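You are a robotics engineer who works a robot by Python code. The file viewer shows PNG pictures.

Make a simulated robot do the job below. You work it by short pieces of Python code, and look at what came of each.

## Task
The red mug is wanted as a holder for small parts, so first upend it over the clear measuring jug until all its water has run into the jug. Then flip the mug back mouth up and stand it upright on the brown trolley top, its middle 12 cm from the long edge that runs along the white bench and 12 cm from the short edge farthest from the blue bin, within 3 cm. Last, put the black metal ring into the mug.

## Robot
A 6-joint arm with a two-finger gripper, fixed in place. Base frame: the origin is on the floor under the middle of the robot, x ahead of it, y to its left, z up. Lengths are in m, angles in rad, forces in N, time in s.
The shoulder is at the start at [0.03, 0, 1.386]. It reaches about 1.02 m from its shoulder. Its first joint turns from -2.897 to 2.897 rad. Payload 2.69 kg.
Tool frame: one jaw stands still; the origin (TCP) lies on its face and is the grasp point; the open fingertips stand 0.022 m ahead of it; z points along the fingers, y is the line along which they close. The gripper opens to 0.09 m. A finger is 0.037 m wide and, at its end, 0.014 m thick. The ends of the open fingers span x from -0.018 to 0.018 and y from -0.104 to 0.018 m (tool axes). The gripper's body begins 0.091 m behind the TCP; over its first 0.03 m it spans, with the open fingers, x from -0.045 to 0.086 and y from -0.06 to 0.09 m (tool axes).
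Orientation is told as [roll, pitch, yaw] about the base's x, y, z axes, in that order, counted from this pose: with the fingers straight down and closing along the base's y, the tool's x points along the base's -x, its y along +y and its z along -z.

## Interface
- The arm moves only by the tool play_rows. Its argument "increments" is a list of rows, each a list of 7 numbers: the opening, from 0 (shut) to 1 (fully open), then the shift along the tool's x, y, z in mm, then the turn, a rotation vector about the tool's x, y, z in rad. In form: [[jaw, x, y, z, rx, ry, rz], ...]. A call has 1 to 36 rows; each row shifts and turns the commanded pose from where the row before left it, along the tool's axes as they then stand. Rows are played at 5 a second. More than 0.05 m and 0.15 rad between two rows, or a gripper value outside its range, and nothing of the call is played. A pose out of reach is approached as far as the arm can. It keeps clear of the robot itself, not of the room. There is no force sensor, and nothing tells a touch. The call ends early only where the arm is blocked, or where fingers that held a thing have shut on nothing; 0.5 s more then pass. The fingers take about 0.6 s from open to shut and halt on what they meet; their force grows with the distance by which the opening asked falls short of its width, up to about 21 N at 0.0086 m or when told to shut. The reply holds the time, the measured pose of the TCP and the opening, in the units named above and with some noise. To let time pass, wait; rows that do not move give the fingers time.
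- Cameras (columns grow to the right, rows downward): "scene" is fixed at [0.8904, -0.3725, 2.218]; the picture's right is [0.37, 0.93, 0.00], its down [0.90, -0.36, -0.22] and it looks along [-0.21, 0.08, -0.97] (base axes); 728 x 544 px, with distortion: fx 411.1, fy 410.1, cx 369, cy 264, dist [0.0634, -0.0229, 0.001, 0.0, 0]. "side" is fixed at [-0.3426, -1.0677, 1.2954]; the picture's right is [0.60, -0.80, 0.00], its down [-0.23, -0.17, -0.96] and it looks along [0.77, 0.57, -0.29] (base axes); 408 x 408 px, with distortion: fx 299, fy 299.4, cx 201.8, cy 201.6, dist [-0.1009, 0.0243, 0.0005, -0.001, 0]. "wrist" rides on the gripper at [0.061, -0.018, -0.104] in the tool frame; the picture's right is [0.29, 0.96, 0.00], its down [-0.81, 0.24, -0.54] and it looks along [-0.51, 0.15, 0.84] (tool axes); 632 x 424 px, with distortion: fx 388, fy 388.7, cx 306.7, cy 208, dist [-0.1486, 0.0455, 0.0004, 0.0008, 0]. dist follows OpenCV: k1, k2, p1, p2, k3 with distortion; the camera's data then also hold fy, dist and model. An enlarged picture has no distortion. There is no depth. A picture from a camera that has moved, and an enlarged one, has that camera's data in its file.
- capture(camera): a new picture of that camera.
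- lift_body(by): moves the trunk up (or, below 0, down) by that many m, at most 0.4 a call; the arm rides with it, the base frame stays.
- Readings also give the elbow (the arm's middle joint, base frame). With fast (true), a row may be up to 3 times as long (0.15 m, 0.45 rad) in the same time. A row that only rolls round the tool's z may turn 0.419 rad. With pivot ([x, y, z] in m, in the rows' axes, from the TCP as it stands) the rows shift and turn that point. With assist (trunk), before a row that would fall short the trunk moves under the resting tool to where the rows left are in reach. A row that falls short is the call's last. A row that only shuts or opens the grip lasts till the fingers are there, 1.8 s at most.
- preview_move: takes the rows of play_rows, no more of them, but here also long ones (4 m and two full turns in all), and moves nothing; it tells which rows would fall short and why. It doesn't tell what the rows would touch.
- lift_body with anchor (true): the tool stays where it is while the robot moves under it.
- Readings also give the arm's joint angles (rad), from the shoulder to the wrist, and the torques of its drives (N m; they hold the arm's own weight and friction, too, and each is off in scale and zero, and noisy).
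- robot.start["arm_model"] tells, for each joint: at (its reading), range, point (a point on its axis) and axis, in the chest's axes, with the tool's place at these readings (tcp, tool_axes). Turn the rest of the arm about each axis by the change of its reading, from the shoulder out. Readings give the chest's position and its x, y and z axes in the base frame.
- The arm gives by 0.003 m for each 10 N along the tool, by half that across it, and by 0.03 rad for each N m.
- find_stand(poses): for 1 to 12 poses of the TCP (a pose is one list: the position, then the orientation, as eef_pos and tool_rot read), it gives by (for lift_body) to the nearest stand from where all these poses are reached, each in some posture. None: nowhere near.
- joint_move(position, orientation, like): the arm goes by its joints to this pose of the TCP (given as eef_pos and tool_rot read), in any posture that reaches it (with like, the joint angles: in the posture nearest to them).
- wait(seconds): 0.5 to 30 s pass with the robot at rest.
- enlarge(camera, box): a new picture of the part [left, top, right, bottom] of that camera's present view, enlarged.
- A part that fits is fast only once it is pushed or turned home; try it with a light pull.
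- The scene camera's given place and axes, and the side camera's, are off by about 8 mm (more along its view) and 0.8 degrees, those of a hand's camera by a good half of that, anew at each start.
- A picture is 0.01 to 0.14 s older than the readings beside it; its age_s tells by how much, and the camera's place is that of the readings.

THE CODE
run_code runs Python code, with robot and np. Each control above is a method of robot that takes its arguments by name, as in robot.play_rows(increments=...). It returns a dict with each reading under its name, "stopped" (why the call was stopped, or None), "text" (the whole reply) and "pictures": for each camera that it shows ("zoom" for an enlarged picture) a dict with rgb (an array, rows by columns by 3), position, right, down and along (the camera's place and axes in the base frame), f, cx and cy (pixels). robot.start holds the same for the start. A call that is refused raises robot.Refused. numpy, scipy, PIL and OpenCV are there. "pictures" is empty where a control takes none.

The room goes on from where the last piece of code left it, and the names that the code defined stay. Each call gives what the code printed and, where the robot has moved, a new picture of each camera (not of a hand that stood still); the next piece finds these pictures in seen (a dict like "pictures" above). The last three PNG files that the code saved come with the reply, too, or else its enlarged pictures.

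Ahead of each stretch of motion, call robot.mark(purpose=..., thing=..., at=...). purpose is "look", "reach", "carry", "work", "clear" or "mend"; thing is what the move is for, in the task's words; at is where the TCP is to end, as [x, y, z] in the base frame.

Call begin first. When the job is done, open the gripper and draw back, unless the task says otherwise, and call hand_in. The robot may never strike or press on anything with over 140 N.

Request:
begin()

```text
The code runs in /workdir/runs/start0.
t: 0.0
eef_pos: [0.4816, -0.2792, 1.3081]
tool_rot: [0.004, -0.001, 0.001]
gripper_width: 0.09
joint angles: [0.553, 0.422, 0.0, 1.787, 0.0, 0.93, -0.553]
joint torques: [1.39, -22.66, 2.96, -11.49, 0.1, -0.21, 0.17]
elbow: [0.203, -0.1072, 1.7408]
trunk travel left (down, up): [-0.455, 0.085]
chest position: [0.0036, -0.0014, 1.384]
chest axes: [[1.0, 0.0, -0.0026], [0.0, 1.0, 0.0014], [0.0026, -0.0014, 1.0]]
at 0 s; pictures: scene, wrist, side
```

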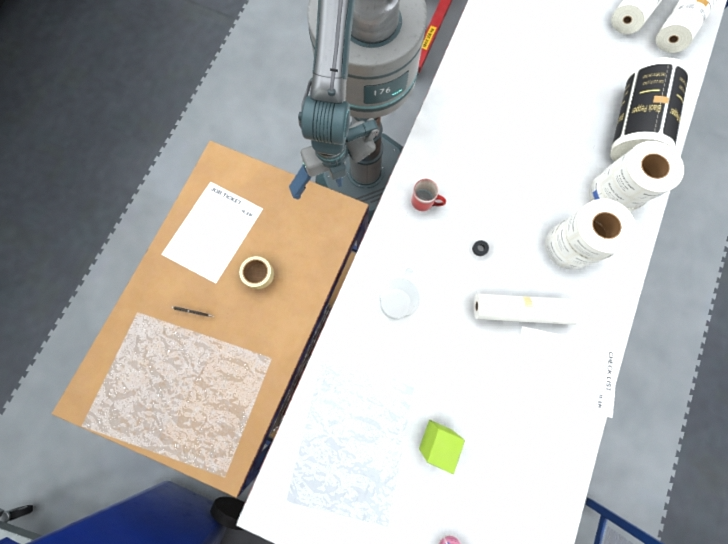

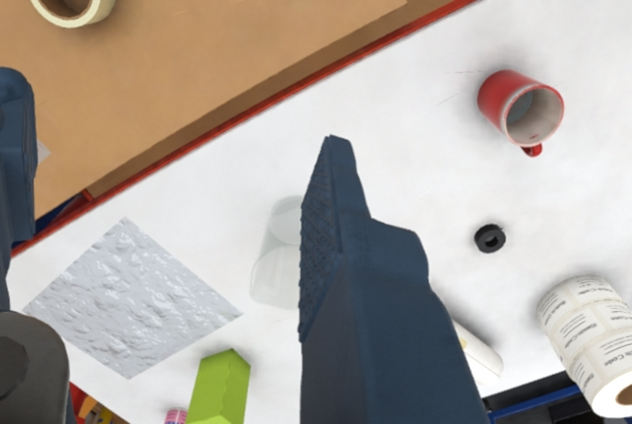

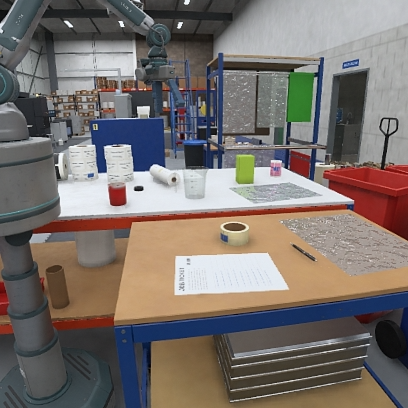

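```python
from PIL import Image
import cv2
s=robot.start
print(s.keys())
print(s['arm_model'])
for k,p in s['pictures'].items():
    print(k,{a:(b if a!='rgb' else b.shape) for a,b in p.items()})
z1=robot.enlarge(camera='scene',box=[360,160,520,330])
z2=robot.enlarge(camera='side',box=[95,150,220,225])
z3=robot.enlarge(camera='wrist',box=[440,50,600,270])
for z in (z1,z2,z3): print({a:(b if a!='rgb' else b.shape) for a,b in z['pictures']['zoom'].items()})
print(z1['text'])
```

```text
dict_keys(['stopped', 'text', 't', 'eef_pos', 'tool_rot', 'gripper_width', 'joint angles', 'joint torques', 'elbow', 'trunk travel left (down, up)', 'chest position', 'chest axes', 'pictures', 'arm_model'])
{'at': [0.55379, 0.4215, 0.0, 1.78757, 0.00052, 0.93096, -0.55414], 'range': [[-2.86234, 2.86234], [-1.46608, 2.05949], [0.0, 0.0], [0.03491, 2.56563], [-2.86234, 2.86234], [-2.00713, 2.00713], [-3.00197, 3.00197]], 'point': [[0.0269, 0.0017, -0.1724], [0.0264, 0.0019, 0.0007], [0.0685, -0.0241, 0.1119], [0.1974, -0.1038, 0.3552], [0.2993, -0.1669, 0.316], [0.4736, -0.2746, 0.1649], [0.4739, -0.2747, 0.0949]], 'axis': [[0.0026, -0.0014, -1.0], [0.5259, 0.8506, 0.0002], [0.0, 0.0, 0.0], [0.5259, 0.8506, 0.0002], [0.6846, -0.4232, -0.5935], [0.5261, 0.8504, 0.0006], [0.0042, -0.0019, -1.0]], 'slides': [False, False, False, False, False, False, False], 'tcp': [0.4746, -0.2751, -0.0731], 'tool_axes': [[-1.0, 0.0, -0.0042], [0.0, 1.0, -0.0019], [0.0042, -0.0019, -1.0]]}
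scene {'position': array([ 0.8904, -0.3725,  2.218 ]), 'right': array([0.3727, 0.928 , 0.    ]), 'down': array([ 0.9046, -0.3633, -0.223 ]), 'along': array([-0.207 ,  0.0831, -0.9748]), 'f': 411.1, 'cx': 369.0, 'cy': 264.0, 'fy': 410.1, 'dist': array([ 0.0634, -0.0229,  0.001 ,  0.    ,  0.    ]), 'model': 'radial', 'age_s': 0.093, 'rgb': (544, 728, 3)}
wrist {'position': array([ 0.42 , -0.297,  1.412]), 'right': array([-2.874e-01,  9.578e-01, -6.000e-04]), 'down': array([0.8083, 0.2429, 0.5362]), 'along': array([ 0.5138,  0.1536, -0.844 ]), 'f': 388.0, 'cx': 306.7, 'cy': 208.0, 'fy': 388.7, 'dist': array([-0.1486,  0.0455,  0.0004,  0.0008,  0.    ]), 'model': 'radial', 'age_s': 0.042, 'rgb': (424, 632, 3)}
side {'position': array([-0.3426, -1.0677,  1.2954]), 'right': array([ 0.5969, -0.8023,  0.    ]), 'down': array([-0.234 , -0.1741, -0.9565]), 'along': array([ 0.7675,  0.5709, -0.2916]), 'f': 299.0, 'cx': 201.8, 'cy': 201.6, 'fy': 299.4, 'dist': array([-0.1009,  0.0243,  0.0005, -0.001 ,  0.    ]), 'model': 'radial', 'age_s': 0.075, 'rgb': (408, 408, 3)}
{'position': array([ 0.8904, -0.3725,  2.218 ]), 'right': array([0.3727, 0.928 , 0.    ]), 'down': array([ 0.9046, -0.3633, -0.223 ]), 'along': array([-0.207 ,  0.0831, -0.9748]), 'f': 1312.7, 'cx': 139.0, 'cy': 331.8, 'age_s': 0.093, 'rgb': (543, 728, 3)}
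{'position': array([-0.3426, -1.0677,  1.2954]), 'right': array([ 0.5969, -0.8023,  0.    ]), 'down': array([-0.234 , -0.1741, -0.9565]), 'along': array([ 0.7675,  0.5709, -0.2916]), 'f': 963.5, 'cx': 349.1, 'cy': 250.1, 'age_s': 0.075, 'rgb': (408, 408, 3)}
{'position': array([ 0.42 , -0.297,  1.412]), 'right': array([-2.874e-01,  9.578e-01, -6.000e-04]), 'down': array([0.8083, 0.2429, 0.5362]), 'along': array([ 0.5138,  0.1536, -0.844 ]), 'f': 676.1, 'cx': -14.8, 'cy': 304.2, 'age_s': 0.042, 'rgb': (421, 632, 3)}
3.19 times; it has an f, cx and cy of its own
at 0 s; pictures: 002_zoom.png, 003_zoom.png, 004_zoom.png
```

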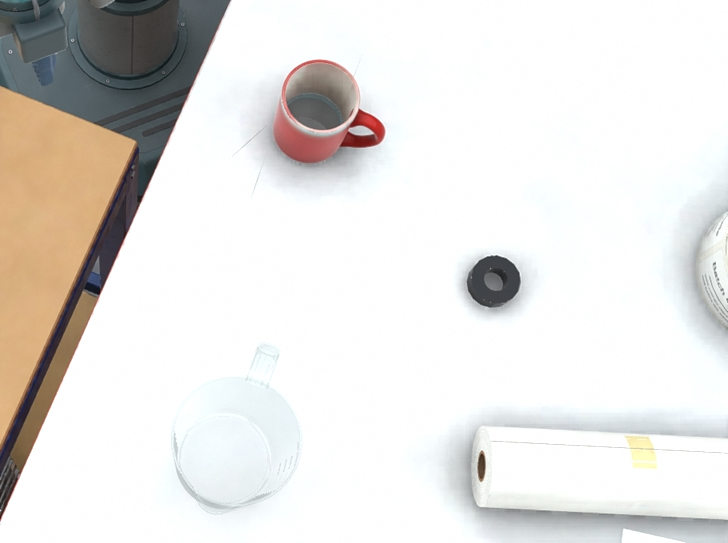

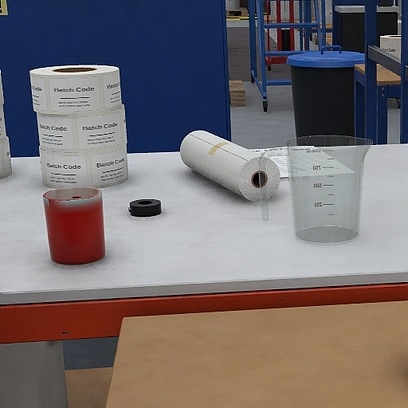

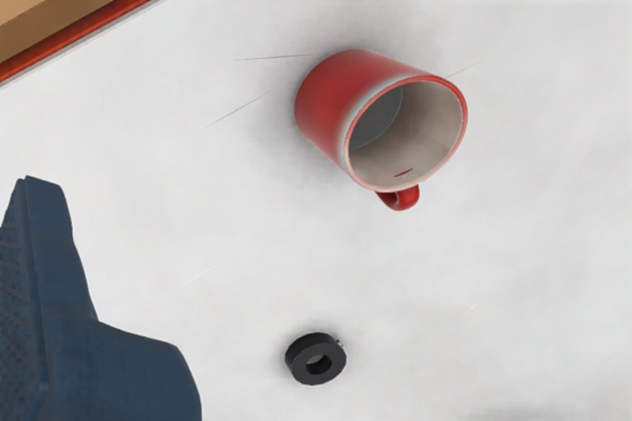

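```python
Z={}
def zoom(name,cam,box,scale=1):
    r=robot.enlarge(camera=cam,box=box); p=r['pictures']['zoom']; Z[name]=p
    print(name,p['rgb'].shape,p['f'],p['cx'],p['cy'])
    return p
def ray(p,u,v):
    if 'dist' in p and p.get('dist') is not None:
        K=np.array([[p['f'],0,p['cx']],[0,p.get('fy',p['f']),p['cy']],[0,0,1]])
        x,y=cv2.undistortPoints(np.array([[[u,v]]],float),K,np.array(p['dist'],float))[0,0]
    else:
        x=(u-p['cx'])/p['f']; y=(v-p['cy'])/p.get('fy',p['f'])
    d=x*np.array(p['right'])+y*np.array(p['down'])+np.array(p['along'])
    return np.array(p['position'],float),d/np.linalg.norm(d)
def onz(p,u,v,z):
    o,d=ray(p,u,v); return o+d*(z-o[2])/d[2]
def tri(*obs):
    A=np.zeros((3,3));b=np.zeros(3);R=[]
    for p,u,v in obs:
        o,d=ray(p,u,v);M=np.eye(3)-np.outer(d,d);A+=M;b+=M@o;R.append((o,d,M))
    X=np.linalg.solve(A,b)
    return X,[float(np.linalg.norm(M@(X-o))) for o,d,M in R]
def proj(p,X):
    X=np.atleast_2d(X)-np.array(p['position'])
    c=np.stack([X@np.array(p['right']),X@np.array(p['down']),X@np.array(p['along'])],1)
    K=np.array([[p['f'],0,p['cx']],[0,p.get('fy',p['f']),p['cy']],[0,0,1]])
    d=np.array(p['dist'],float) if p.get('dist') is not None else np.zeros(5)
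    return cv2.projectPoints(c,np.zeros(3),np.zeros(3),K,d)[0][:,0]
zoom('sc_mug','scene',[385,165,475,232])
zoom('si_mug','side',[95,170,153,215])
zoom('wr_mug','wrist',[460,60,590,165])
```

```text
sc_mug (543, 728, 3) 3333.3 -128.8 802.0
si_mug (408, 408, 3) 2057.1 744.3 267.3
wr_mug (421, 632, 3) 1380.0 -516.8 577.9
at 0 s; pictures: 005_zoom.png, 006_zoom.png, 007_zoom.png
```

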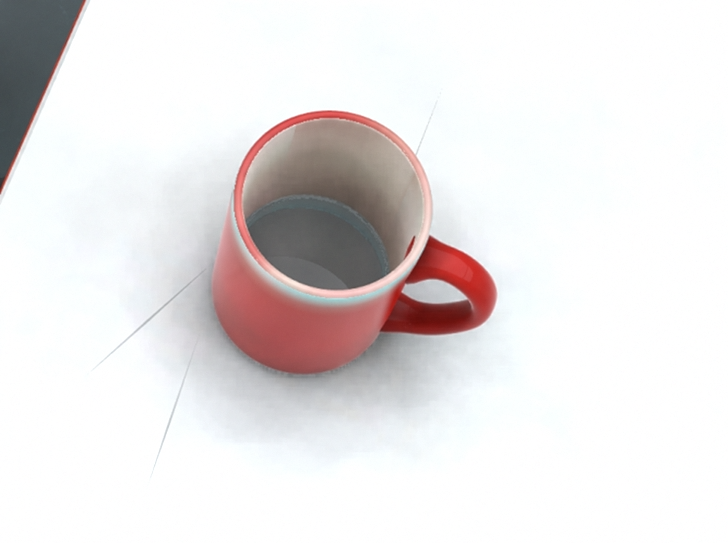

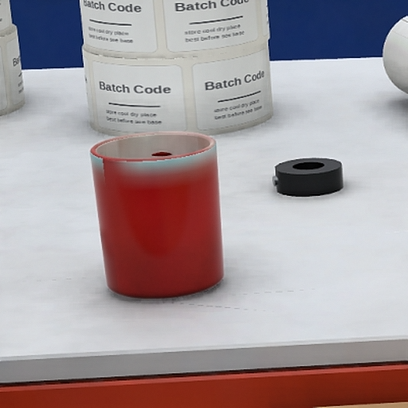

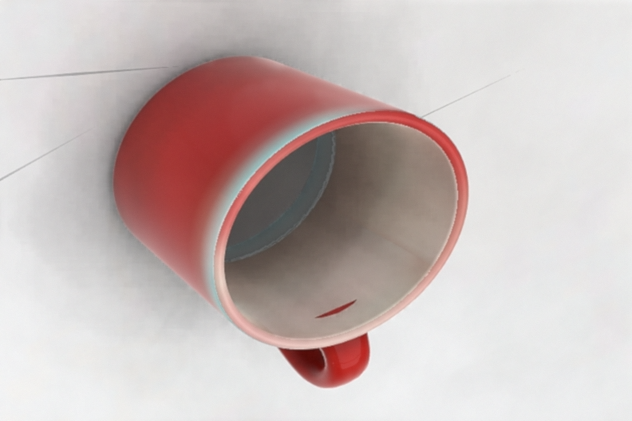

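```python
zoom('sc_jug','scene',[355,260,445,327])
zoom('si_jug','side',[165,155,225,210])
zoom('wr_jug','wrist',[200,180,360,320])
```

```text
sc_jug (543, 728, 3) 3325.3 113.7 32.5
si_jug (408, 408, 3) 2023.7 250.0 333.8
wr_jug (421, 632, 3) 1144.6 397.5 83.4
at 0 s; pictures: 008_zoom.png, 009_zoom.png, 010_zoom.png
```

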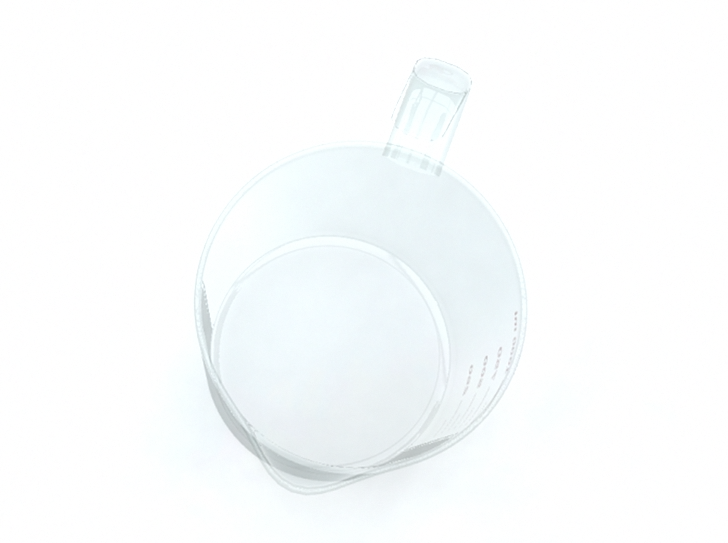

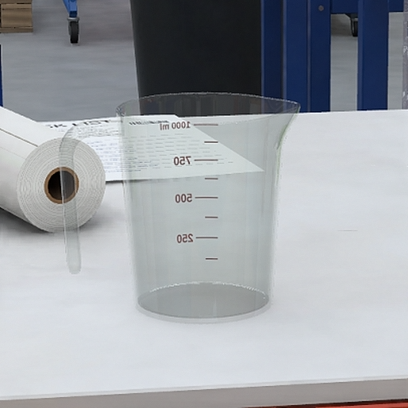

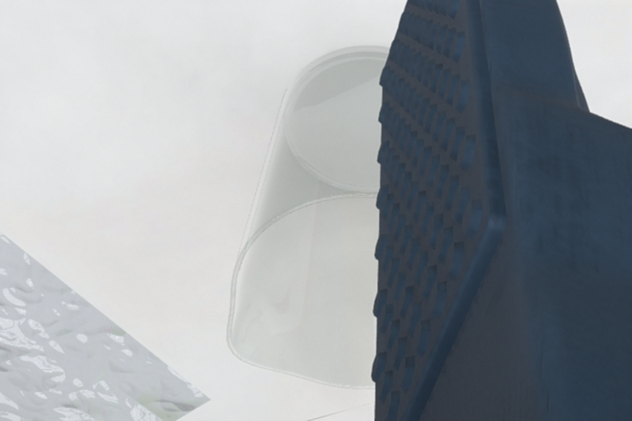

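```python
zoom('sc_ring','scene',[450,225,510,270])
zoom('si_ring','side',[120,170,160,210])
zoom('wr_ring','wrist',[450,212,530,266])
```

```text
sc_ring (543, 728, 3) 4961.0 -968.3 470.6
si_ring (408, 408, 3) 3004.5 828.4 321.1
wr_ring (421, 632, 3) 2760.1 -1039.5 -20.4
at 0 s; pictures: 011_zoom.png, 012_zoom.png, 013_zoom.png
```

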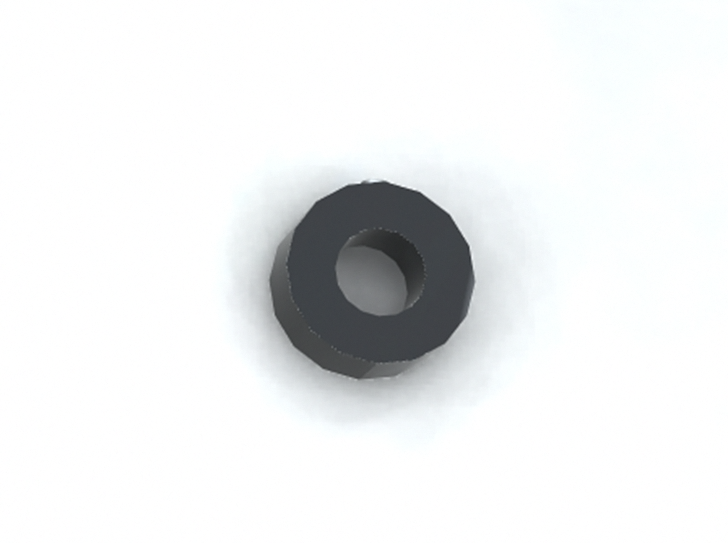

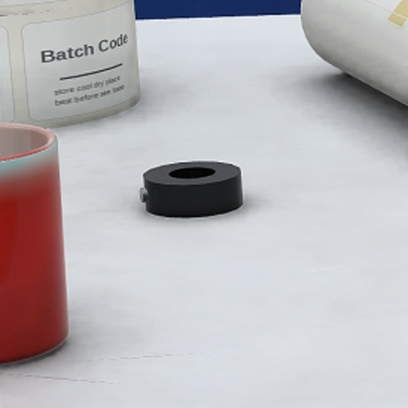

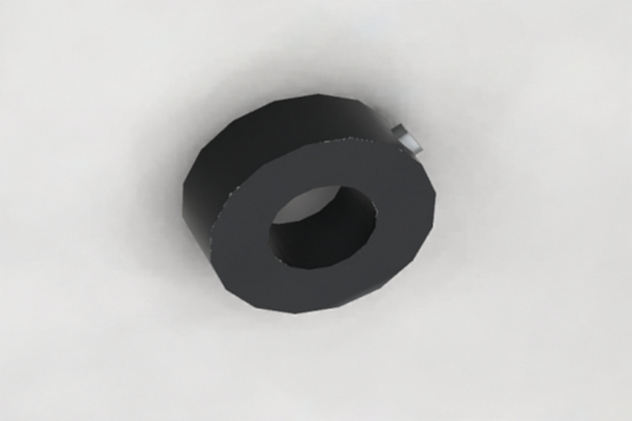

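```python
np.set_printoptions(precision=4,suppress=True)
print('ring',tri((Z['sc_ring'],381,271),(Z['si_ring'],192,173),(Z['wr_ring'],323,227)))
print('ring',tri((Z['sc_ring'],381,271),(Z['wr_ring'],323,227)))
print('ring',tri((Z['sc_ring'],381,271),(Z['si_ring'],192,173)))
print('mug',tri((Z['sc_mug'],333,204),(Z['si_mug'],153,147),(Z['wr_mug'],340,230)))
print('jug top',tri((Z['sc_jug'],361,305),(Z['si_jug'],203,105)))
print('jug bot',tri((Z['sc_jug'],330,357),(Z['si_jug'],204,303)))
zoom('sc_grip','scene',[270,130,390,220])
zoom('si_grip','side',[120,20,200,100])
zoom('si_trol','side',[100,150,408,408])
```

```text
ring (array([0.6948, 0.1095, 0.9094]), [0.007661006423263837, 0.009272359770072881, 0.005041580764580919])
ring (array([0.6972, 0.1022, 0.9171]), [0.0033999334271767527, 0.0033999334271766486])
ring (array([0.692 , 0.1091, 0.9071]), [0.007958062134156705, 0.007958062134156696])
mug (array([0.4703, 0.0003, 0.9838]), [0.007030424403175834, 0.008641712546649367, 0.007366565425430378])
jug top (array([ 0.7595, -0.2191,  1.036 ]), [0.009601544818293927, 0.009601544818293988])
jug bot (array([ 0.7587, -0.2204,  0.8933]), [0.010405039201265776, 0.010405039201265648])
sc_grip (543, 728, 3) 2489.4 598.9 808.8
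si_grip (408, 408, 3) 1402.3 408.1 889.4
si_trol (408, 408, 3) 366.4 131.6 128.5
at 0 s; pictures: 014_zoom.png, 015_zoom.png, 016_zoom.png
```

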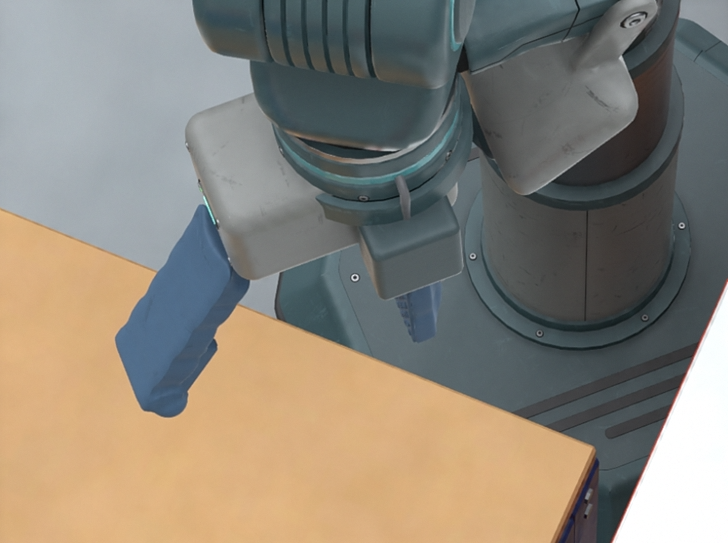

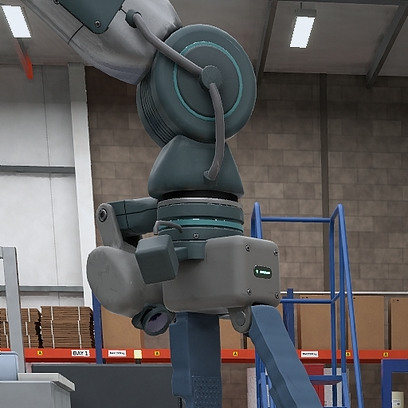

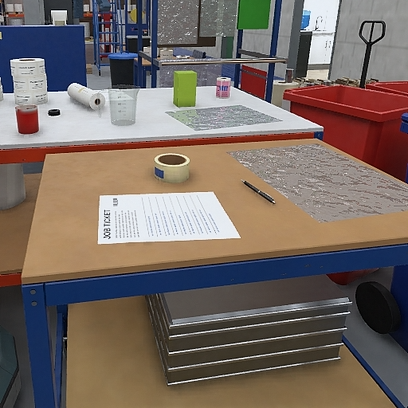

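```python
zoom('si_fing','side',[130,65,200,135])
zoom('si_tr1','side',[100,200,170,270])
zoom('wr_tr','wrist',[330,0,500,110])
```

```text
si_fing (408, 408, 3) 1664.8 413.9 780.2
si_tr1 (408, 408, 3) 1704.0 589.0 10.8
wr_tr (421, 632, 3) 1301.7 -73.7 753.0
at 0 s; pictures: 017_zoom.png, 018_zoom.png, 019_zoom.png
```

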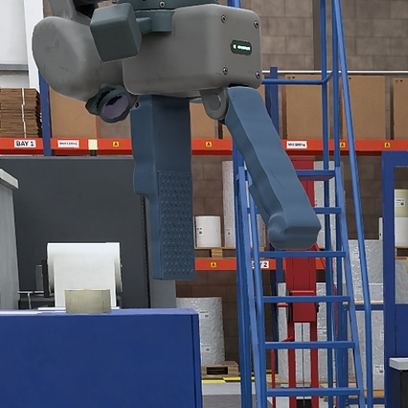

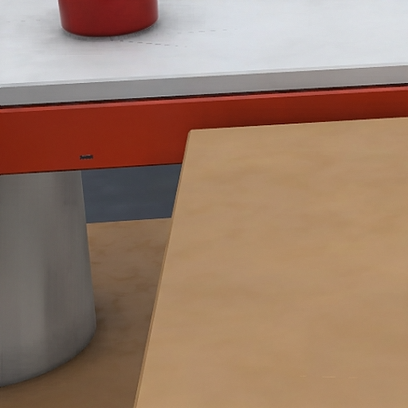

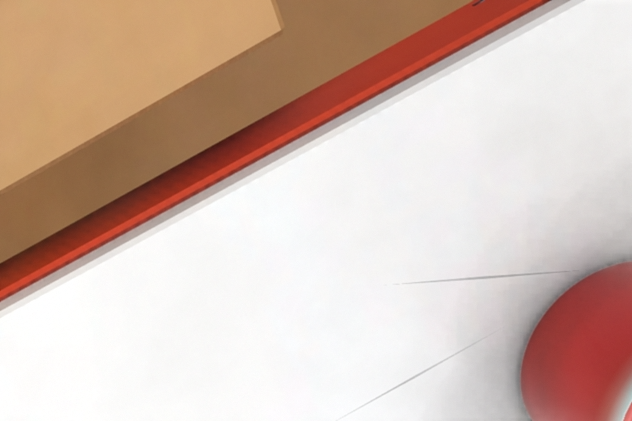

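```python
zoom('sc_tr','scene',[140,130,380,310])
zoom('si_pap','side',[165,205,300,315])
zoom('sc_far','scene',[220,350,480,544])
```

```text
sc_tr (543, 728, 3) 1242.5 687.5 403.6
si_pap (408, 408, 3) 883.3 110.1 27.4
sc_far (543, 728, 3) 1161.8 416.6 -233.2
at 0 s; pictures: 020_zoom.png, 021_zoom.png, 022_zoom.png
```

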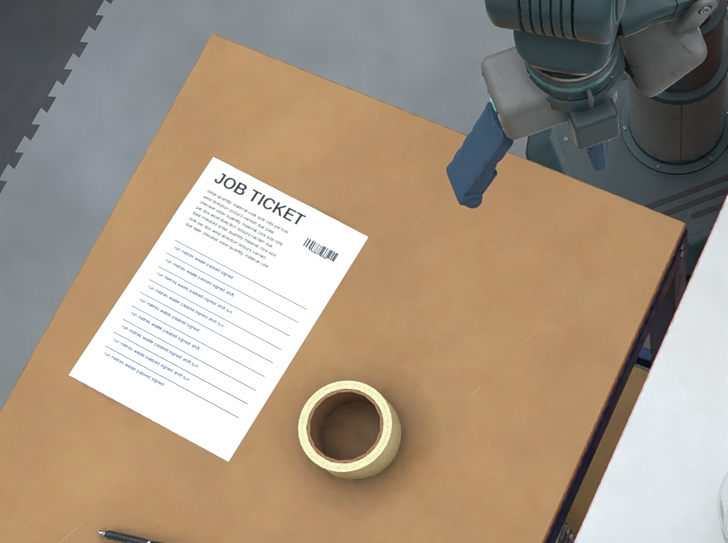

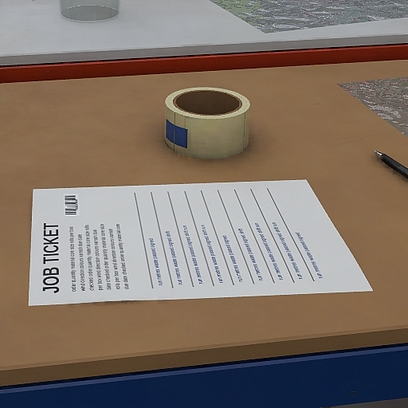

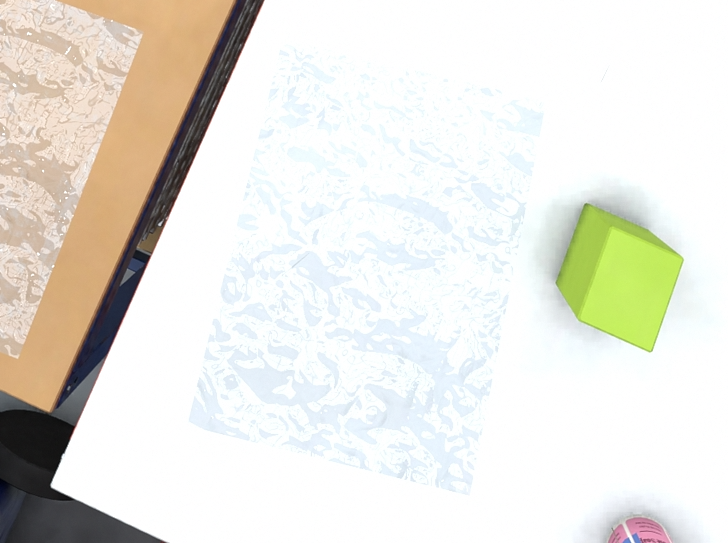

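```python
zoom('si_far','side',[220,130,365,240])
zoom('wr_far','wrist',[10,200,300,424])
zoom('si_tr2','side',[90,290,160,360])
```

```text
si_far (408, 408, 3) 806.4 -49.3 250.8
wr_far (421, 632, 3) 651.2 601.8 14.7
si_tr2 (408, 408, 3) 1615.7 632.1 -481.7
at 0 s; pictures: 023_zoom.png, 024_zoom.png, 025_zoom.png
```

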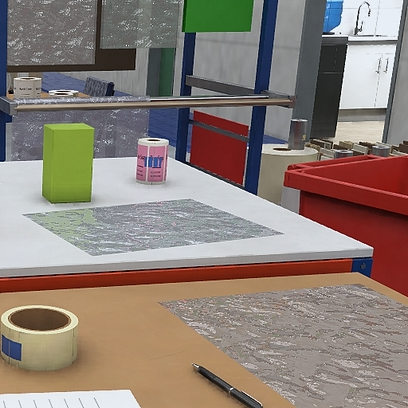

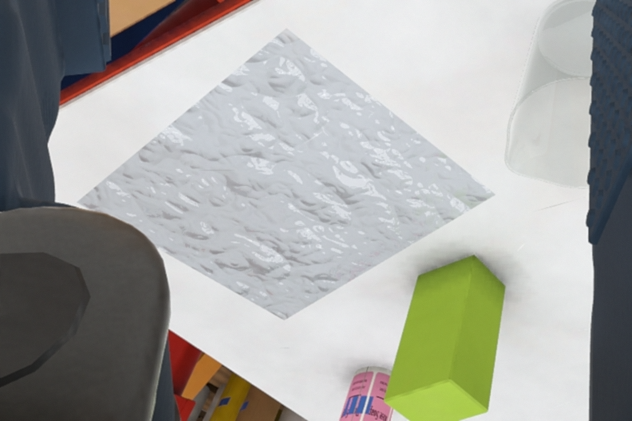

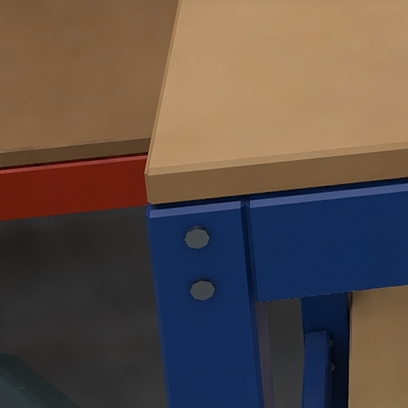

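```python
from scipy.optimize import least_squares
from scipy.spatial.transform import Rotation as Rot
R0=np.diag([-1.,1,-1])
def rpy2R(r): return Rot.from_euler('xyz',r).as_matrix()@R0
def R2rpy(R): return Rot.from_matrix(R@R0.T).as_euler('xyz')
Z['sc0']=s['pictures']['scene'];Z['si0']=s['pictures']['side'];Z['wr0']=s['pictures']['wrist']
P0=np.array(s['eef_pos']);RR0=rpy2R(s['tool_rot'])
pts={
 'ring':([('sc_ring',381,271),('si_ring',192,173),('wr_ring',323,227)],None),
 'mugrim':([('sc_mug',333,204),('si_mug',153,147)],None),
 'jugtop':([('sc_jug',361,305),('si_jug',203,105)],None),
 'scr1':([('sc_mug',92,370),('wr_tr',392,284.5)],'b'),
 'trA':([('sc_grip',594,448),('si_tr1',191,130),('wr_tr',277,29)],'t'),
 'trB':([('sc_tr',213,34.5),('si_tr2',150,168)],'t'),
 'p1':([('sc_tr',213,157),('si_pap',28,305.5)],'t'),
 'p2':([('sc_tr',368,237),('si_pap',33,189)],'t'),
 'p3':([('sc_tr',229,461.5),('si_pap',305.5,179.5)],'t'),
 'p4':([('sc_tr',68.5,375),('si_pap',373.5,291)],'t'),
 'tape':([('sc_tr',346,426),('si_pap',207,102)],None),
 'f1':([('sc_far',281,45),('si_far',92,256),('wr_far',286,28)],'b'),
 'f2':([('sc_far',545,98),('si_far',22,214),('wr_far',496,195)],'b'),
 'f3':([('sc_far',471,495),('si_far',192,198.5),('wr_far',284,321)],'b'),
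 'f4':([('sc_far',189,423),('si_far',284,234),('wr_far',78,202)],'b'),
 'bc':([('sc_far',51,487),('si_far',373,249)],'b'),
 'g1':([('sc_far',142,33),('si_far',159,302)],'x'),
}
del pts['g1']
known=[('si_fing',177,278,P0+RR0@np.array([0,0,0.022])),('sc_grip',416,342,P0+RR0@np.array([-0.016,0.002,0.022]))]
camid={'sc':0,'si':1,'wr':2}
def corr(p,c):
    # c: rotation vec (camera axes), translation (camera axes)
    M=np.stack([p['right'],p['down'],p['along']],1).astype(float)
    U,_,Vt=np.linalg.svd(M);M=U@Vt
    M2=M@Rot.from_rotvec(c[:3]).as_matrix()
    q=dict(p);q['right'],q['down'],q['along']=M2.T;q['position']=np.array(p['position'])+M@c[3:]
    return q
def BA(pts,known,verbose=True):
    names=list(pts)
    X0=[tri(*[(Z[n],u,v) for n,u,v in pts[k][0]])[0] for k in names]
    x0=np.concatenate([np.zeros(18),[0.9,0.85],np.ravel(X0)])
    sig=np.array([[.009]*3+[.005,.005,.009]]*2+[[.005]*3+[.003,.003,.005]]).ravel()
    def res(x,rep=False):
        C=x[:18].reshape(3,6);r=list(x[:18]/sig)
        for i,k in enumerate(names):
            X=x[20+3*i:23+3*i]
            for n,u,v in pts[k][0]:
                p=corr(Z[n],C[camid[n[:2]]]); e=proj(p,X)[0]-[u,v]
                sg=np.hypot(1.0,p['f']*0.0006)
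                r+=list(e/sg)
                if rep: print(k,n,e.round(1),X)
            if pts[k][1]=='b': r.append((X[2]-x[18])/0.0007)
            if pts[k][1]=='t': r.append((X[2]-x[19])/0.0007)
        for n,u,v,X in known:
            p=corr(Z[n],C[camid[n[:2]]]); e=proj(p,X)[0]-[u,v]
            r+=list(e/(p['f']*0.002))
            if rep: print('known',n,e.round(1))
        return np.array(r)
    o=least_squares(res,x0)
    if verbose: res(o.x,True)
    cov=np.linalg.inv(o.jac.T@o.jac); sd=np.sqrt(np.diag(cov))
    print(o.x[:18].reshape(3,6),o.x[18:20],sd[18:26],o.cost)
    return o.x[:18].reshape(3,6),o.x[18],o.x[19],{k:o.x[20+3*i:23+3*i] for i,k in enumerate(names)}
C,zb,zt,XX=BA(pts,known)
def cam(n): return corr(Z[n],C[camid[n[:2]]])
```

```text
ring sc_ring [ 1.4 -1.1] [0.7065 0.12   0.8969]
ring si_ring [-0.2 -0.5] [0.7065 0.12   0.8969]
ring wr_ring [-0.6 -0.3] [0.7065 0.12   0.8969]
mugrim sc_mug [ 0.3 -0.8] [0.4795 0.0098 0.9731]
mugrim si_mug [0.6 0.2] [0.4795 0.0098 0.9731]
jugtop sc_jug [-0.5  0.9] [ 0.7719 -0.2126  1.026 ]
jugtop si_jug [-1.  -0.2] [ 0.7719 -0.2126  1.026 ]
scr1 sc_mug [-2.4  3.4] [ 0.4799 -0.0872  0.8791]
scr1 wr_tr [ 1.2 -0.1] [ 0.4799 -0.0872  0.8791]
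trA sc_grip [-1.  -0.5] [ 0.4112 -0.1615  0.8493]
trA si_tr1 [-0.2 -0.7] [ 0.4112 -0.1615  0.8493]
trA wr_tr [0.1 0.2] [ 0.4112 -0.1615  0.8493]
trB sc_tr [-0.3 -0.2] [-0.0198 -0.5929  0.8494]
trB si_tr2 [-0.  -0.2] [-0.0198 -0.5929  0.8494]
p1 sc_tr [ 0.4 -0.1] [ 0.1307 -0.6392  0.8498]
p1 si_pap [0.2 0.3] [ 0.1307 -0.6392  0.8498]
p2 sc_tr [0.2 0. ] [ 0.2911 -0.5048  0.8497]
p2 si_pap [0.1 0.3] [ 0.2911 -0.5048  0.8497]
p3 sc_tr [0.1 0. ] [ 0.4814 -0.7313  0.8497]
p3 si_pap [0.  0.2] [ 0.4814 -0.7313  0.8497]
p4 sc_tr [0.1 0.3] [ 0.3211 -0.8668  0.8498]
p4 si_pap [-0.1  0.3] [ 0.3211 -0.8668  0.8498]
tape sc_tr [-0.1  0.1] [ 0.5063 -0.5914  0.8995]
tape si_pap [-0.1 -0. ] [ 0.5063 -0.5914  0.8995]
f1 sc_far [ 1.6 -3.3] [ 0.8495 -0.4978  0.8785]
f1 si_far [1.7 0.4] [ 0.8495 -0.4978  0.8785]
f1 wr_far [-1.4  1.7] [ 0.8495 -0.4978  0.8785]
f2 sc_far [1.  0.8] [ 1.0161 -0.2517  0.8794]
f2 si_far [-0.8  0.5] [ 1.0161 -0.2517  0.8794]
f2 wr_far [-0.6 -1.2] [ 1.0161 -0.2517  0.8794]
f3 sc_far [-0.8  0.8] [ 1.3455 -0.4807  0.8791]
f3 si_far [-1.7  0.2] [ 1.3455 -0.4807  0.8791]
f3 wr_far [ 0.2 -0.2] [ 1.3455 -0.4807  0.8791]
f4 sc_far [-0.3  0.1] [ 1.1718 -0.7237  0.8792]
f4 si_far [0.2 0.4] [ 1.1718 -0.7237  0.8792]
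f4 wr_far [ 0.5 -0.1] [ 1.1718 -0.7237  0.8792]
bc sc_far [ 0.3 -0.4] [ 1.174  -0.8731  0.8789]
bc si_far [ 0.7 -1. ] [ 1.174  -0.8731  0.8789]
known si_fing [2.2 0.3]
known sc_grip [ 0.3 -0.4]
[[-0.0026  0.0141  0.0029 -0.0002 -0.0003  0.015 ]
 [-0.0044  0.0038  0.0067  0.0066  0.0034 -0.006 ]
 [ 0.0069 -0.0033  0.002   0.0003  0.0026 -0.0027]] [0.879  0.8496] [0.0036 0.0033 0.0028 0.0035 0.0034 0.0022 0.0028 0.0029] 23.015239278582005
at 0 s; pictures: none, as the robot has not moved
```

```python
zoom('wr_f','wrist',[0,50,160,330])
zoom('si_f2','side',[158,78,192,112])
zoom('sc_f2','scene',[280,158,324,204])
```

```text
wr_f (421, 632, 3) 525.7 502.8 238.7
si_f2 (408, 408, 3) 3433.7 516.8 1445.8
sc_f2 (543, 728, 3) 4856.4 1152.3 1250.5
at 0 s; pictures: 026_zoom.png, 027_zoom.png, 028_zoom.png
```

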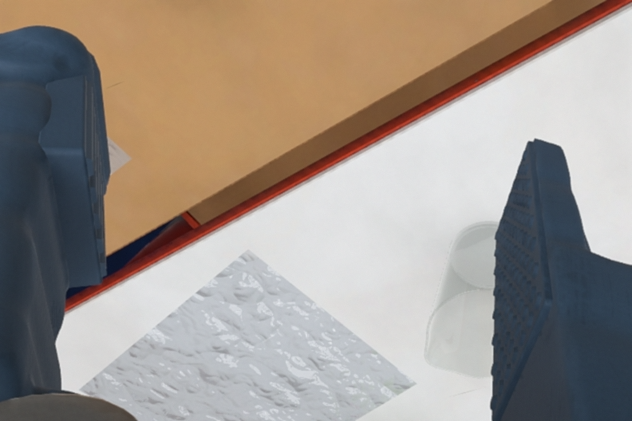

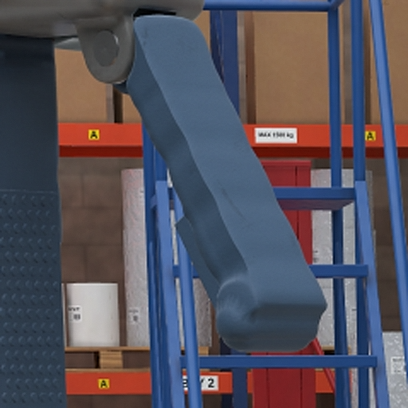

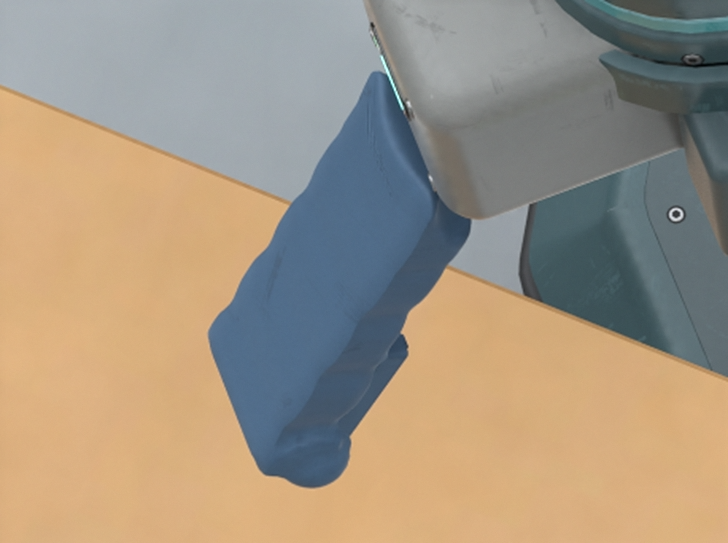

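```python
def tool_plane(n,u,v,x,corrected=True):
    o,d=ray(cam(n) if corrected else Z[n],u,v); o=RR0.T@(o-P0); d=RR0.T@d
    return o+d*(x-o[0])/d[0]
def tt(*obs):
    X,e=tri(*[(cam(n),u,v) for n,u,v in obs]); return RR0.T@(X-P0),np.round(e,4)
print('outer tip +x',tt(('sc_f2',209,333),('si_f2',255,306)))
print('outer tip -x',tt(('sc_f2',262,473),('si_f2',326,306)))
print('pad rear +x',tt(('wr_f',100,283),('si_f2',176,225)))
for nm,a in dict(hinge=('si_f2',104,44,.02),padrear=('si_f2',176,225,.018),knob=('si_f2',235,320,.018),knobbot=('si_f2',245,352,.016),knobin=('si_f2',217,315,.018),
    w_padrear=('wr_f',100,283,.018),w_padfront=('wr_f',85,150,.018),w_padfront2=('wr_f',85,75,-.018),w_padrear2=('wr_f',108,165,-.018),sc_padrear=('sc_f2',408,350,-.018),sc_padfr=('sc_f2',352,432,-.018),sc_knob=('sc_f2',350,455,-.018),sc_knob2=('sc_f2',315,487,-.018),
    fixtip1=('wr_f',533,139,-.018),fixtip2=('wr_f',549,298,.018),fixrear=('wr_f',497,215,-.018),sfix=('si_fing',162,277,.018),sfix2=('si_fing',193,277,-.018),sfix3=('si_fing',158,172,.018)).items():
    print(nm,tool_plane(*a))
def fitcirc(obs,x0):
    def res(x):
        r=[]
        for n,uv in obs:
            for u,v in uv:
                X=onz(cam(n),u,v,x[2]); o,d=ray(cam(n),u,v)
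                nn=np.r_[X[:2]-x[:2],0];e=np.linalg.norm(nn)-x[3];nn/=np.linalg.norm(nn)
                t=np.cross([0,0,1],nn); m=np.cross(t,d);m/=np.linalg.norm(m)
                r.append(e*abs(m@nn))
        return r
    o=least_squares(res,x0);return o.x,np.round(o.fun*1000,1)
print('mug rim',fitcirc([('sc_mug',[(234,195),(330,111),(433,210),(335,298),(262,137),(404,140)]),('wr_mug',[(468,185),(380,110),(215,280),(295,349),(425,295)]),('si_mug',[(90,152),(216,142),(153,131)])],[.48,.01,.973,.04]))
print('jug rim',fitcirc([('sc_jug',[(194,310),(350,143),(527,310),(480,420),(240,192),(480,195),(225,400)]),('si_jug',[(116,109),(200,92),(200,117)])],[.77,-.21,1.026,.06]))
print('ring',fitcirc([('sc_ring',[(287,262),(475,280),(383,181),(378,362)]),('wr_ring',[(211,260),(436,195),(296,314),(340,138)]),('si_ring',[(143,175),(241,171)])],[.7,.12,.897,.02]))
print('handle',tri((cam('sc_mug'),496,305),(cam('wr_mug'),330,388)),onz(cam('sc_mug'),496,305,0.935),onz(cam('sc_mug'),422,258,0.96))
print('water',fitcirc([('sc_mug',[(300,195),(350,205),(385,245),(260,208),(248,222)]),('wr_mug',[(335,140),(320,200),(275,242),(232,261)])],[.48,.01,.92,.035]))
```

```text
outer tip +x (array([ 0.0155, -0.1066, -0.008 ]), array([0., 0.]))
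outer tip -x (array([-0.0162, -0.1072, -0.0085]), array([0.0003, 0.0003]))
pad rear +x (array([-0.0048, -0.0629, -0.0358]), array([0.0049, 0.0049]))
hinge [ 0.02   -0.0546 -0.0819]
padrear [ 0.018  -0.0789 -0.0311]
knob [ 0.018  -0.1009 -0.0041]
knobbot [ 0.016  -0.1028  0.0048]
knobin [ 0.018  -0.094  -0.0056]
w_padrear [ 0.018  -0.0476 -0.0645]
w_padfront [ 0.018  -0.0641 -0.0406]
w_padfront2 [-0.018  -0.1306  0.058 ]
w_padrear2 [-0.018  -0.096   0.0116]
sc_padrear [-0.018  -0.0726 -0.0421]
sc_padfr [-0.018  -0.088  -0.0162]
sc_knob [-0.018  -0.09   -0.0064]
sc_knob2 [-0.018  -0.0986  0.0021]
fixtip1 [-0.018   0.0191  0.1139]
fixtip2 [ 0.018   0.0023 -0.0488]
fixrear [-0.018   0.0036  0.0372]
sfix [ 0.018  -0.0021  0.021 ]
sfix2 [-0.018   0.0047  0.0214]
sfix3 [ 0.018  -0.0028 -0.0427]
mug rim (array([0.4798, 0.0101, 0.9747, 0.0396]), array([ 0.4, -0.7, -0.7,  0.5, -0.2, -0.7,  0.3,  0.2, -0.9,  0. ,  1.3,
        0.8,  0.1,  0.2]))
jug rim (array([ 0.7713, -0.2124,  1.0263,  0.0591]), array([ 0.4, -0.6,  0.4, -0.4, -0.3, -0.2,  0.4,  1.4, -1.9, -2.6]))
ring (array([0.7066, 0.1196, 0.8973, 0.0257]), array([ 0.2, -0.1, -0.3,  0.2, -0.3,  0.2,  0.1,  0. ,  0. , -0. ]))
handle (array([0.5345, 0.0616, 0.9458]), [0.00040728565221494754, 0.000407285652214725]) [0.5317 0.065  0.935 ] [0.5096 0.0373 0.96  ]
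water (array([0.4797, 0.0105, 0.906 , 0.0327]), array([-0.4, -0.2, -0. ,  0.5, -0.3,  0.3,  0.4, -0.5,  0.2]))
at 0 s; pictures: none, as the robot has not moved
```

```python
for nm,a in dict(pf1=('wr_f',85,75,.016),pr1=('wr_f',85,150,.016),pf2=('wr_f',108,165,-.016),pr2=('wr_f',103,278,-.016),ft=('wr_f',530,141,.018),ft2=('wr_f',497,215,-.018),fr=('wr_f',547,298,.018),knob=('wr_f',45,27,.018)).items():
    print(nm,tool_plane(*a))
for zt_ in (-0.10,-0.11,-0.12,-0.13,-0.14,-0.15):
    print(zt_,[ (RR0.T@(onz(cam('sc_grip'),u,v,P0[2]-zt_)-P0))[:2] for u,v in [(374,262),(459,236),(381,299),(462,274)]])
zoom('sc_g2','scene',[295,120,385,190])
zoom('si_g2','side',[130,45,182,97])
print(robot.preview_move(increments=[[1,0,0,10,0,0,0]])['text'])
```

```text
pf1 [ 0.016  -0.0816 -0.0135]
pr1 [ 0.016  -0.0664 -0.0375]
pf2 [-0.016  -0.094   0.0086]
pr2 [-0.016  -0.0723 -0.0288]
ft [0.018  0.0018 0.0108]
ft2 [-0.018   0.0036  0.0372]
fr [ 0.018  0.002 -0.049]
knob [ 0.018  -0.0958 -0.0018]
-0.1 [array([-0.0351, -0.0129]), array([-0.037 ,  0.0178]), array([-0.0488, -0.0156]), array([-0.0506,  0.0136])]
-0.11 [array([-0.0398, -0.0138]), array([-0.0417,  0.0165]), array([-0.0533, -0.0165]), array([-0.055 ,  0.0123])]
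-0.12 [array([-0.0444, -0.0148]), array([-0.0463,  0.0151]), array([-0.0578, -0.0174]), array([-0.0595,  0.011 ])]
-0.13 [array([-0.0491, -0.0158]), array([-0.051 ,  0.0138]), array([-0.0623, -0.0184]), array([-0.064 ,  0.0097])]
-0.14 [array([-0.0538, -0.0167]), array([-0.0556,  0.0124]), array([-0.0668, -0.0193]), array([-0.0684,  0.0084])]
-0.15 [array([-0.0584, -0.0177]), array([-0.0602,  0.0111]), array([-0.0712, -0.0202]), array([-0.0729,  0.0071])]
sc_g2 (543, 728, 3) 3213.1 589.6 1120.9
si_g2 (408, 408, 3) 2185.1 547.8 1181.6
every row is in reach
at 0 s; pictures: scene, wrist, side, 029_zoom.png, 030_zoom.png
```

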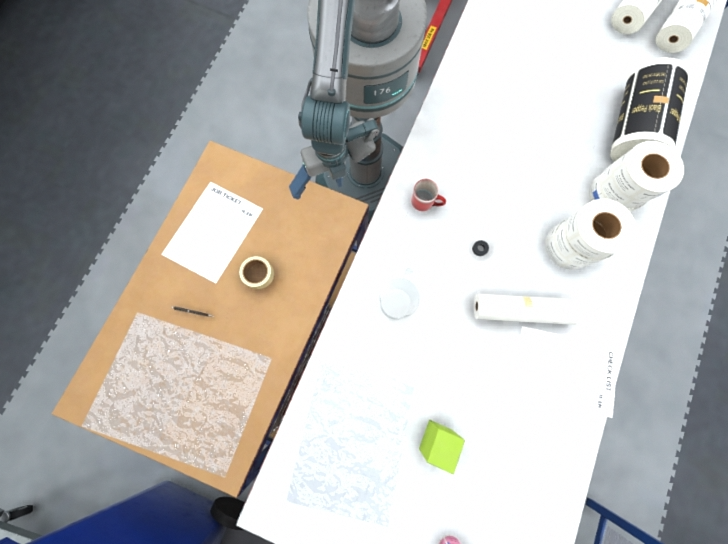

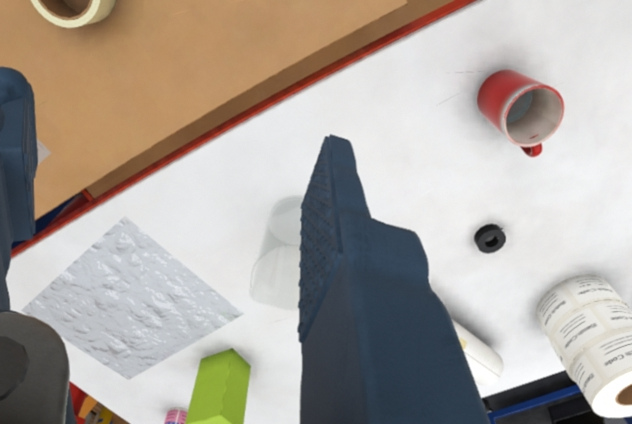

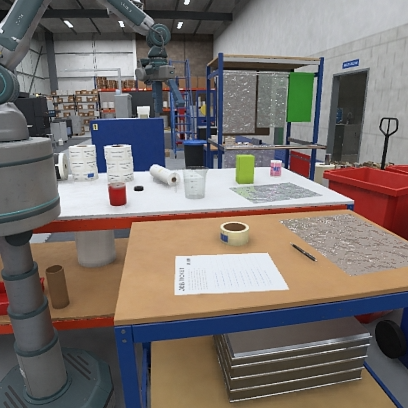

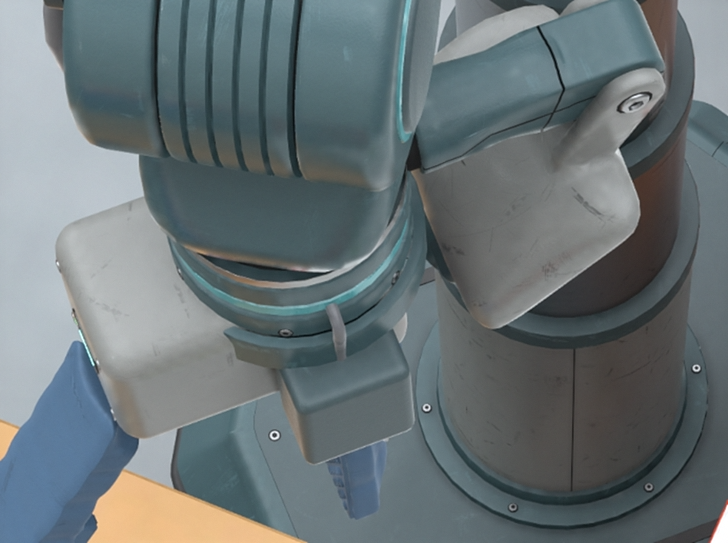

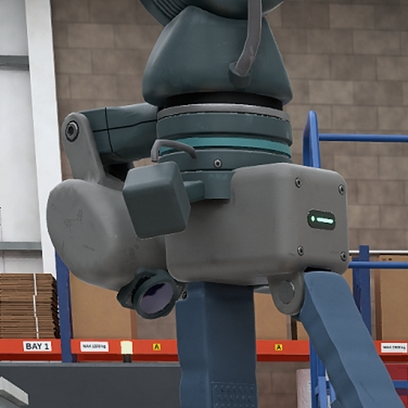

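```python
am=s['arm_model']; qa=np.array(am['at']); rng=np.array(am['range']); PT=np.array(am['point']); AX=np.array(am['axis'])
TA=np.array(am['tool_axes']).T; U,_,Vt=np.linalg.svd(TA); TA=U@Vt
CH=np.array(s['chest position']); CA=np.array(s['chest axes']).T
act=[0,1,3,4,5,6]
def fk(q,dz=0,full=False):
    R=np.eye(3);t=np.zeros(3);pts=[];axs=[]
    for i in range(7):
        pts.append(R@PT[i]+t); axs.append(R@AX[i])
        if i==2: continue
        Ri=Rot.from_rotvec(AX[i]/np.linalg.norm(AX[i])*(q[i]-qa[i])).as_matrix()
        t=t+R@(PT[i]-Ri@PT[i]); R=R@Ri
    o=CH+[0,0,dz]
    p=CA@(R@np.array(am['tcp'])+t)+o; Rt=CA@R@TA
    if full: return p,Rt,np.array(pts)@CA.T+o,np.array(axs)@CA.T
    return p,Rt
def ik(p,R,q0,dz=0,it=60,clip=True):
    q=np.array(q0,float)
    for _ in range(it):
        pc,Rc,pts,axs=fk(q,dz,True)
        e=np.r_[p-pc,0.3*Rot.from_matrix(R@Rc.T).as_rotvec()]
        if np.linalg.norm(e)<2e-5: break
        J=np.array([np.r_[np.cross(axs[i],pc-pts[i]),0.3*axs[i]] for i in act]).T
        d=np.linalg.solve(J.T@J+1e-5*np.eye(6),J.T@e); m=np.abs(d).max()
        if m>0.4: d*=0.4/m
        q[act]+=d
        if clip: q=np.clip(q,rng[:,0],rng[:,1])
    return q,np.linalg.norm(e)
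rs=np.random.RandomState(0)
def allik(p,R,dz=0,n=14):
    out=[]
    for _ in range(n):
        q0=np.array([-np.arctan2(p[1],p[0]),0.8,0,1.8,rs.uniform(-2.8,2.8),rs.uniform(-2,2),rs.uniform(-3,3)])
        q,e=ik(p,R,q0,dz,40)
        if e<1e-3 and not any(np.abs(q-o).max()<0.05 for o in out): out.append(q)
    return out
def sideR(psi,al):
    psi,al=np.radians([psi,al]); z=np.array([np.cos(psi)*np.cos(al),np.sin(psi)*np.cos(al),-np.sin(al)])
    y=np.array([np.sin(psi),-np.cos(psi),0]); return np.stack([np.cross(y,z),y,z],1)
q_start=np.array(s['joint angles']); print(fk(q_start))
MUG=np.array([0.4798,0.0101]);JUG=np.array([0.7715,-0.2124]);TGT=np.array([0.411,-0.331]);RING=np.array([0.7066,0.1196])
np.set_printoptions(precision=3,suppress=True,linewidth=200)
for nm,c,z,psis in (('mug',MUG,0.94,(0,20,45,65,85)),('jug',JUG,1.1,(-15,10,30,45,60)),('tgt',TGT,0.91,(-45,-20,0,20,45))):
  for dz in (0,-0.15,-0.3):
    for psi in psis:
        R=sideR(psi,6); p=np.r_[c,z]+R[:,1]*0.04
        print(nm,dz,psi,[q[act].round(2) for q in allik(p,R,dz)])
```

```text
(array([ 0.4785, -0.2764,  1.3092]), array([[-1.    ,  0.    ,  0.0023],
       [ 0.    ,  1.    , -0.0014],
       [-0.0023, -0.0014, -1.    ]]))
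mug 0 0 []
mug 0 20 [array([ 0.42,  1.64,  1.98, -0.8 , -1.81,  2.8 ]), array([ 0.42,  1.64,  1.98,  2.35,  1.81, -0.34])]
mug 0 45 [array([ 0.54,  1.59,  1.77, -1.31, -1.52,  2.93]), array([ 0.54,  1.59,  1.77,  1.83,  1.52, -0.21])]
mug 0 65 [array([0.52, 1.59, 1.55, 1.49, 1.47, 0.  ])]
mug 0 85 [array([0.46, 1.63, 1.3 , 1.19, 1.55, 0.2 ]), array([ 0.46,  1.63,  1.29, -1.95, -1.55, -2.94])]
mug -0.15 0 []
mug -0.15 20 [array([ 0.42,  1.27,  2.34,  2.35,  1.8 , -0.33]), array([ 0.42,  1.27,  2.34, -0.8 , -1.8 ,  2.81])]
mug -0.15 45 [array([ 0.54,  1.21,  2.12,  1.83,  1.51, -0.18]), array([ 0.54,  1.21,  2.12, -1.31, -1.51,  2.96])]
mug -0.15 65 [array([0.52, 1.22, 1.89, 1.48, 1.47, 0.03])]
mug -0.15 85 [array([0.46, 1.26, 1.65, 1.19, 1.55, 0.21]), array([ 0.46,  1.26,  1.65, -1.95, -1.55, -2.93])]
mug -0.3 0 []
mug -0.3 20 []
mug -0.3 45 [array([0.54, 0.8 , 2.33, 1.82, 1.46, 0.01])]
mug -0.3 65 [array([0.52, 0.85, 2.09, 1.47, 1.49, 0.2 ]), array([ 0.52,  0.85,  2.09, -1.68, -1.49, -2.94])]
mug -0.3 85 [array([0.46, 0.92, 1.84, 1.19, 1.61, 0.35]), array([ 0.46,  0.92,  1.84, -1.95, -1.61, -2.79])]
jug 0 -15 []
jug 0 10 [array([0.52, 1.31, 1.4 , 2.37, 1.15, 0.29]), array([ 0.52,  1.31,  1.4 , -0.77, -1.15, -2.85])]
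jug 0 30 [array([ 0.58,  1.44,  1.05, -1.25, -1.21, -2.52]), array([0.58, 1.44, 1.05, 1.89, 1.21, 0.62])]
jug 0 45 [array([ 0.6 ,  1.65,  0.54, -1.55, -1.36, -2.19]), array([0.6 , 1.66, 0.54, 1.6 , 1.36, 0.96])]
jug 0 60 []
jug -0.15 -15 []
jug -0.15 10 [array([0.52, 1.  , 1.59, 2.32, 1.06, 0.4 ]), array([ 0.52,  1.  ,  1.59, -0.82, -1.06, -2.74])]
jug -0.15 30 [array([0.58, 1.13, 1.27, 1.85, 1.18, 0.71]), array([ 0.58,  1.13,  1.27, -1.29, -1.18, -2.43])]
jug -0.15 45 [array([0.6 , 1.29, 0.9 , 1.6 , 1.36, 0.96]), array([ 0.6 ,  1.29,  0.9 , -1.55, -1.36, -2.18])]
jug -0.15 60 []
jug -0.3 -15 []
jug -0.3 10 [array([0.52, 0.73, 1.62, 2.2 , 0.91, 0.61]), array([ 0.52,  0.73,  1.62, -0.94, -0.91, -2.53])]
jug -0.3 30 [array([ 0.58,  0.88,  1.31, -1.38, -1.13, -2.21]), array([0.58, 0.88, 1.31, 1.77, 1.13, 0.93])]
jug -0.3 45 [array([0.6 , 1.06, 0.96, 1.56, 1.36, 1.14]), array([ 0.6 ,  1.06,  0.96, -1.59, -1.36, -2.  ])]
jug -0.3 60 []
tgt 0 -45 []
tgt 0 -20 [array([ 1.1 ,  1.67,  1.78,  2.38,  1.69, -0.21]), array([ 1.11,  1.67,  1.78, -0.76, -1.69,  2.93])]
tgt 0 0 [array([ 1.2 ,  1.65,  1.6 ,  1.95,  1.51, -0.1 ])]
tgt 0 20 [array([1.21, 1.68, 1.35, 1.57, 1.47, 0.12])]
tgt 0 45 [array([1.14, 1.79, 0.92, 1.2 , 1.62, 0.4 ]), array([ 1.14,  1.79,  0.92, -1.94, -1.62, -2.74])]
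tgt -0.15 -45 []
tgt -0.15 -20 [array([ 1.1 ,  1.31,  2.15,  2.38,  1.7 , -0.22]), array([ 1.11,  1.31,  2.15, -0.76, -1.7 ,  2.92])]
tgt -0.15 0 [array([ 1.2 ,  1.28,  1.97,  1.95,  1.51, -0.1 ])]
tgt -0.15 20 [array([1.21, 1.31, 1.73, 1.58, 1.47, 0.11])]
tgt -0.15 45 [array([1.14, 1.39, 1.38, 1.2 , 1.6 , 0.35]), array([ 1.14,  1.39,  1.38, -1.94, -1.6 , -2.79])]
tgt -0.3 -45 []
tgt -0.3 -20 [array([ 1.1 ,  0.88,  2.41,  2.39,  1.57, -0.1 ])]
tgt -0.3 0 [array([1.2 , 0.9 , 2.2 , 1.94, 1.45, 0.04])]
tgt -0.3 20 [array([ 1.21,  0.95,  1.95, -1.58, -1.47, -2.9 ]), array([1.21, 0.95, 1.95, 1.56, 1.47, 0.25])]
tgt -0.3 45 [array([ 1.14,  1.06,  1.61, -1.93, -1.64, -2.69]), array([1.14, 1.06, 1.61, 1.21, 1.64, 0.45])]
at 0 s; pictures: none, as the robot has not moved
```

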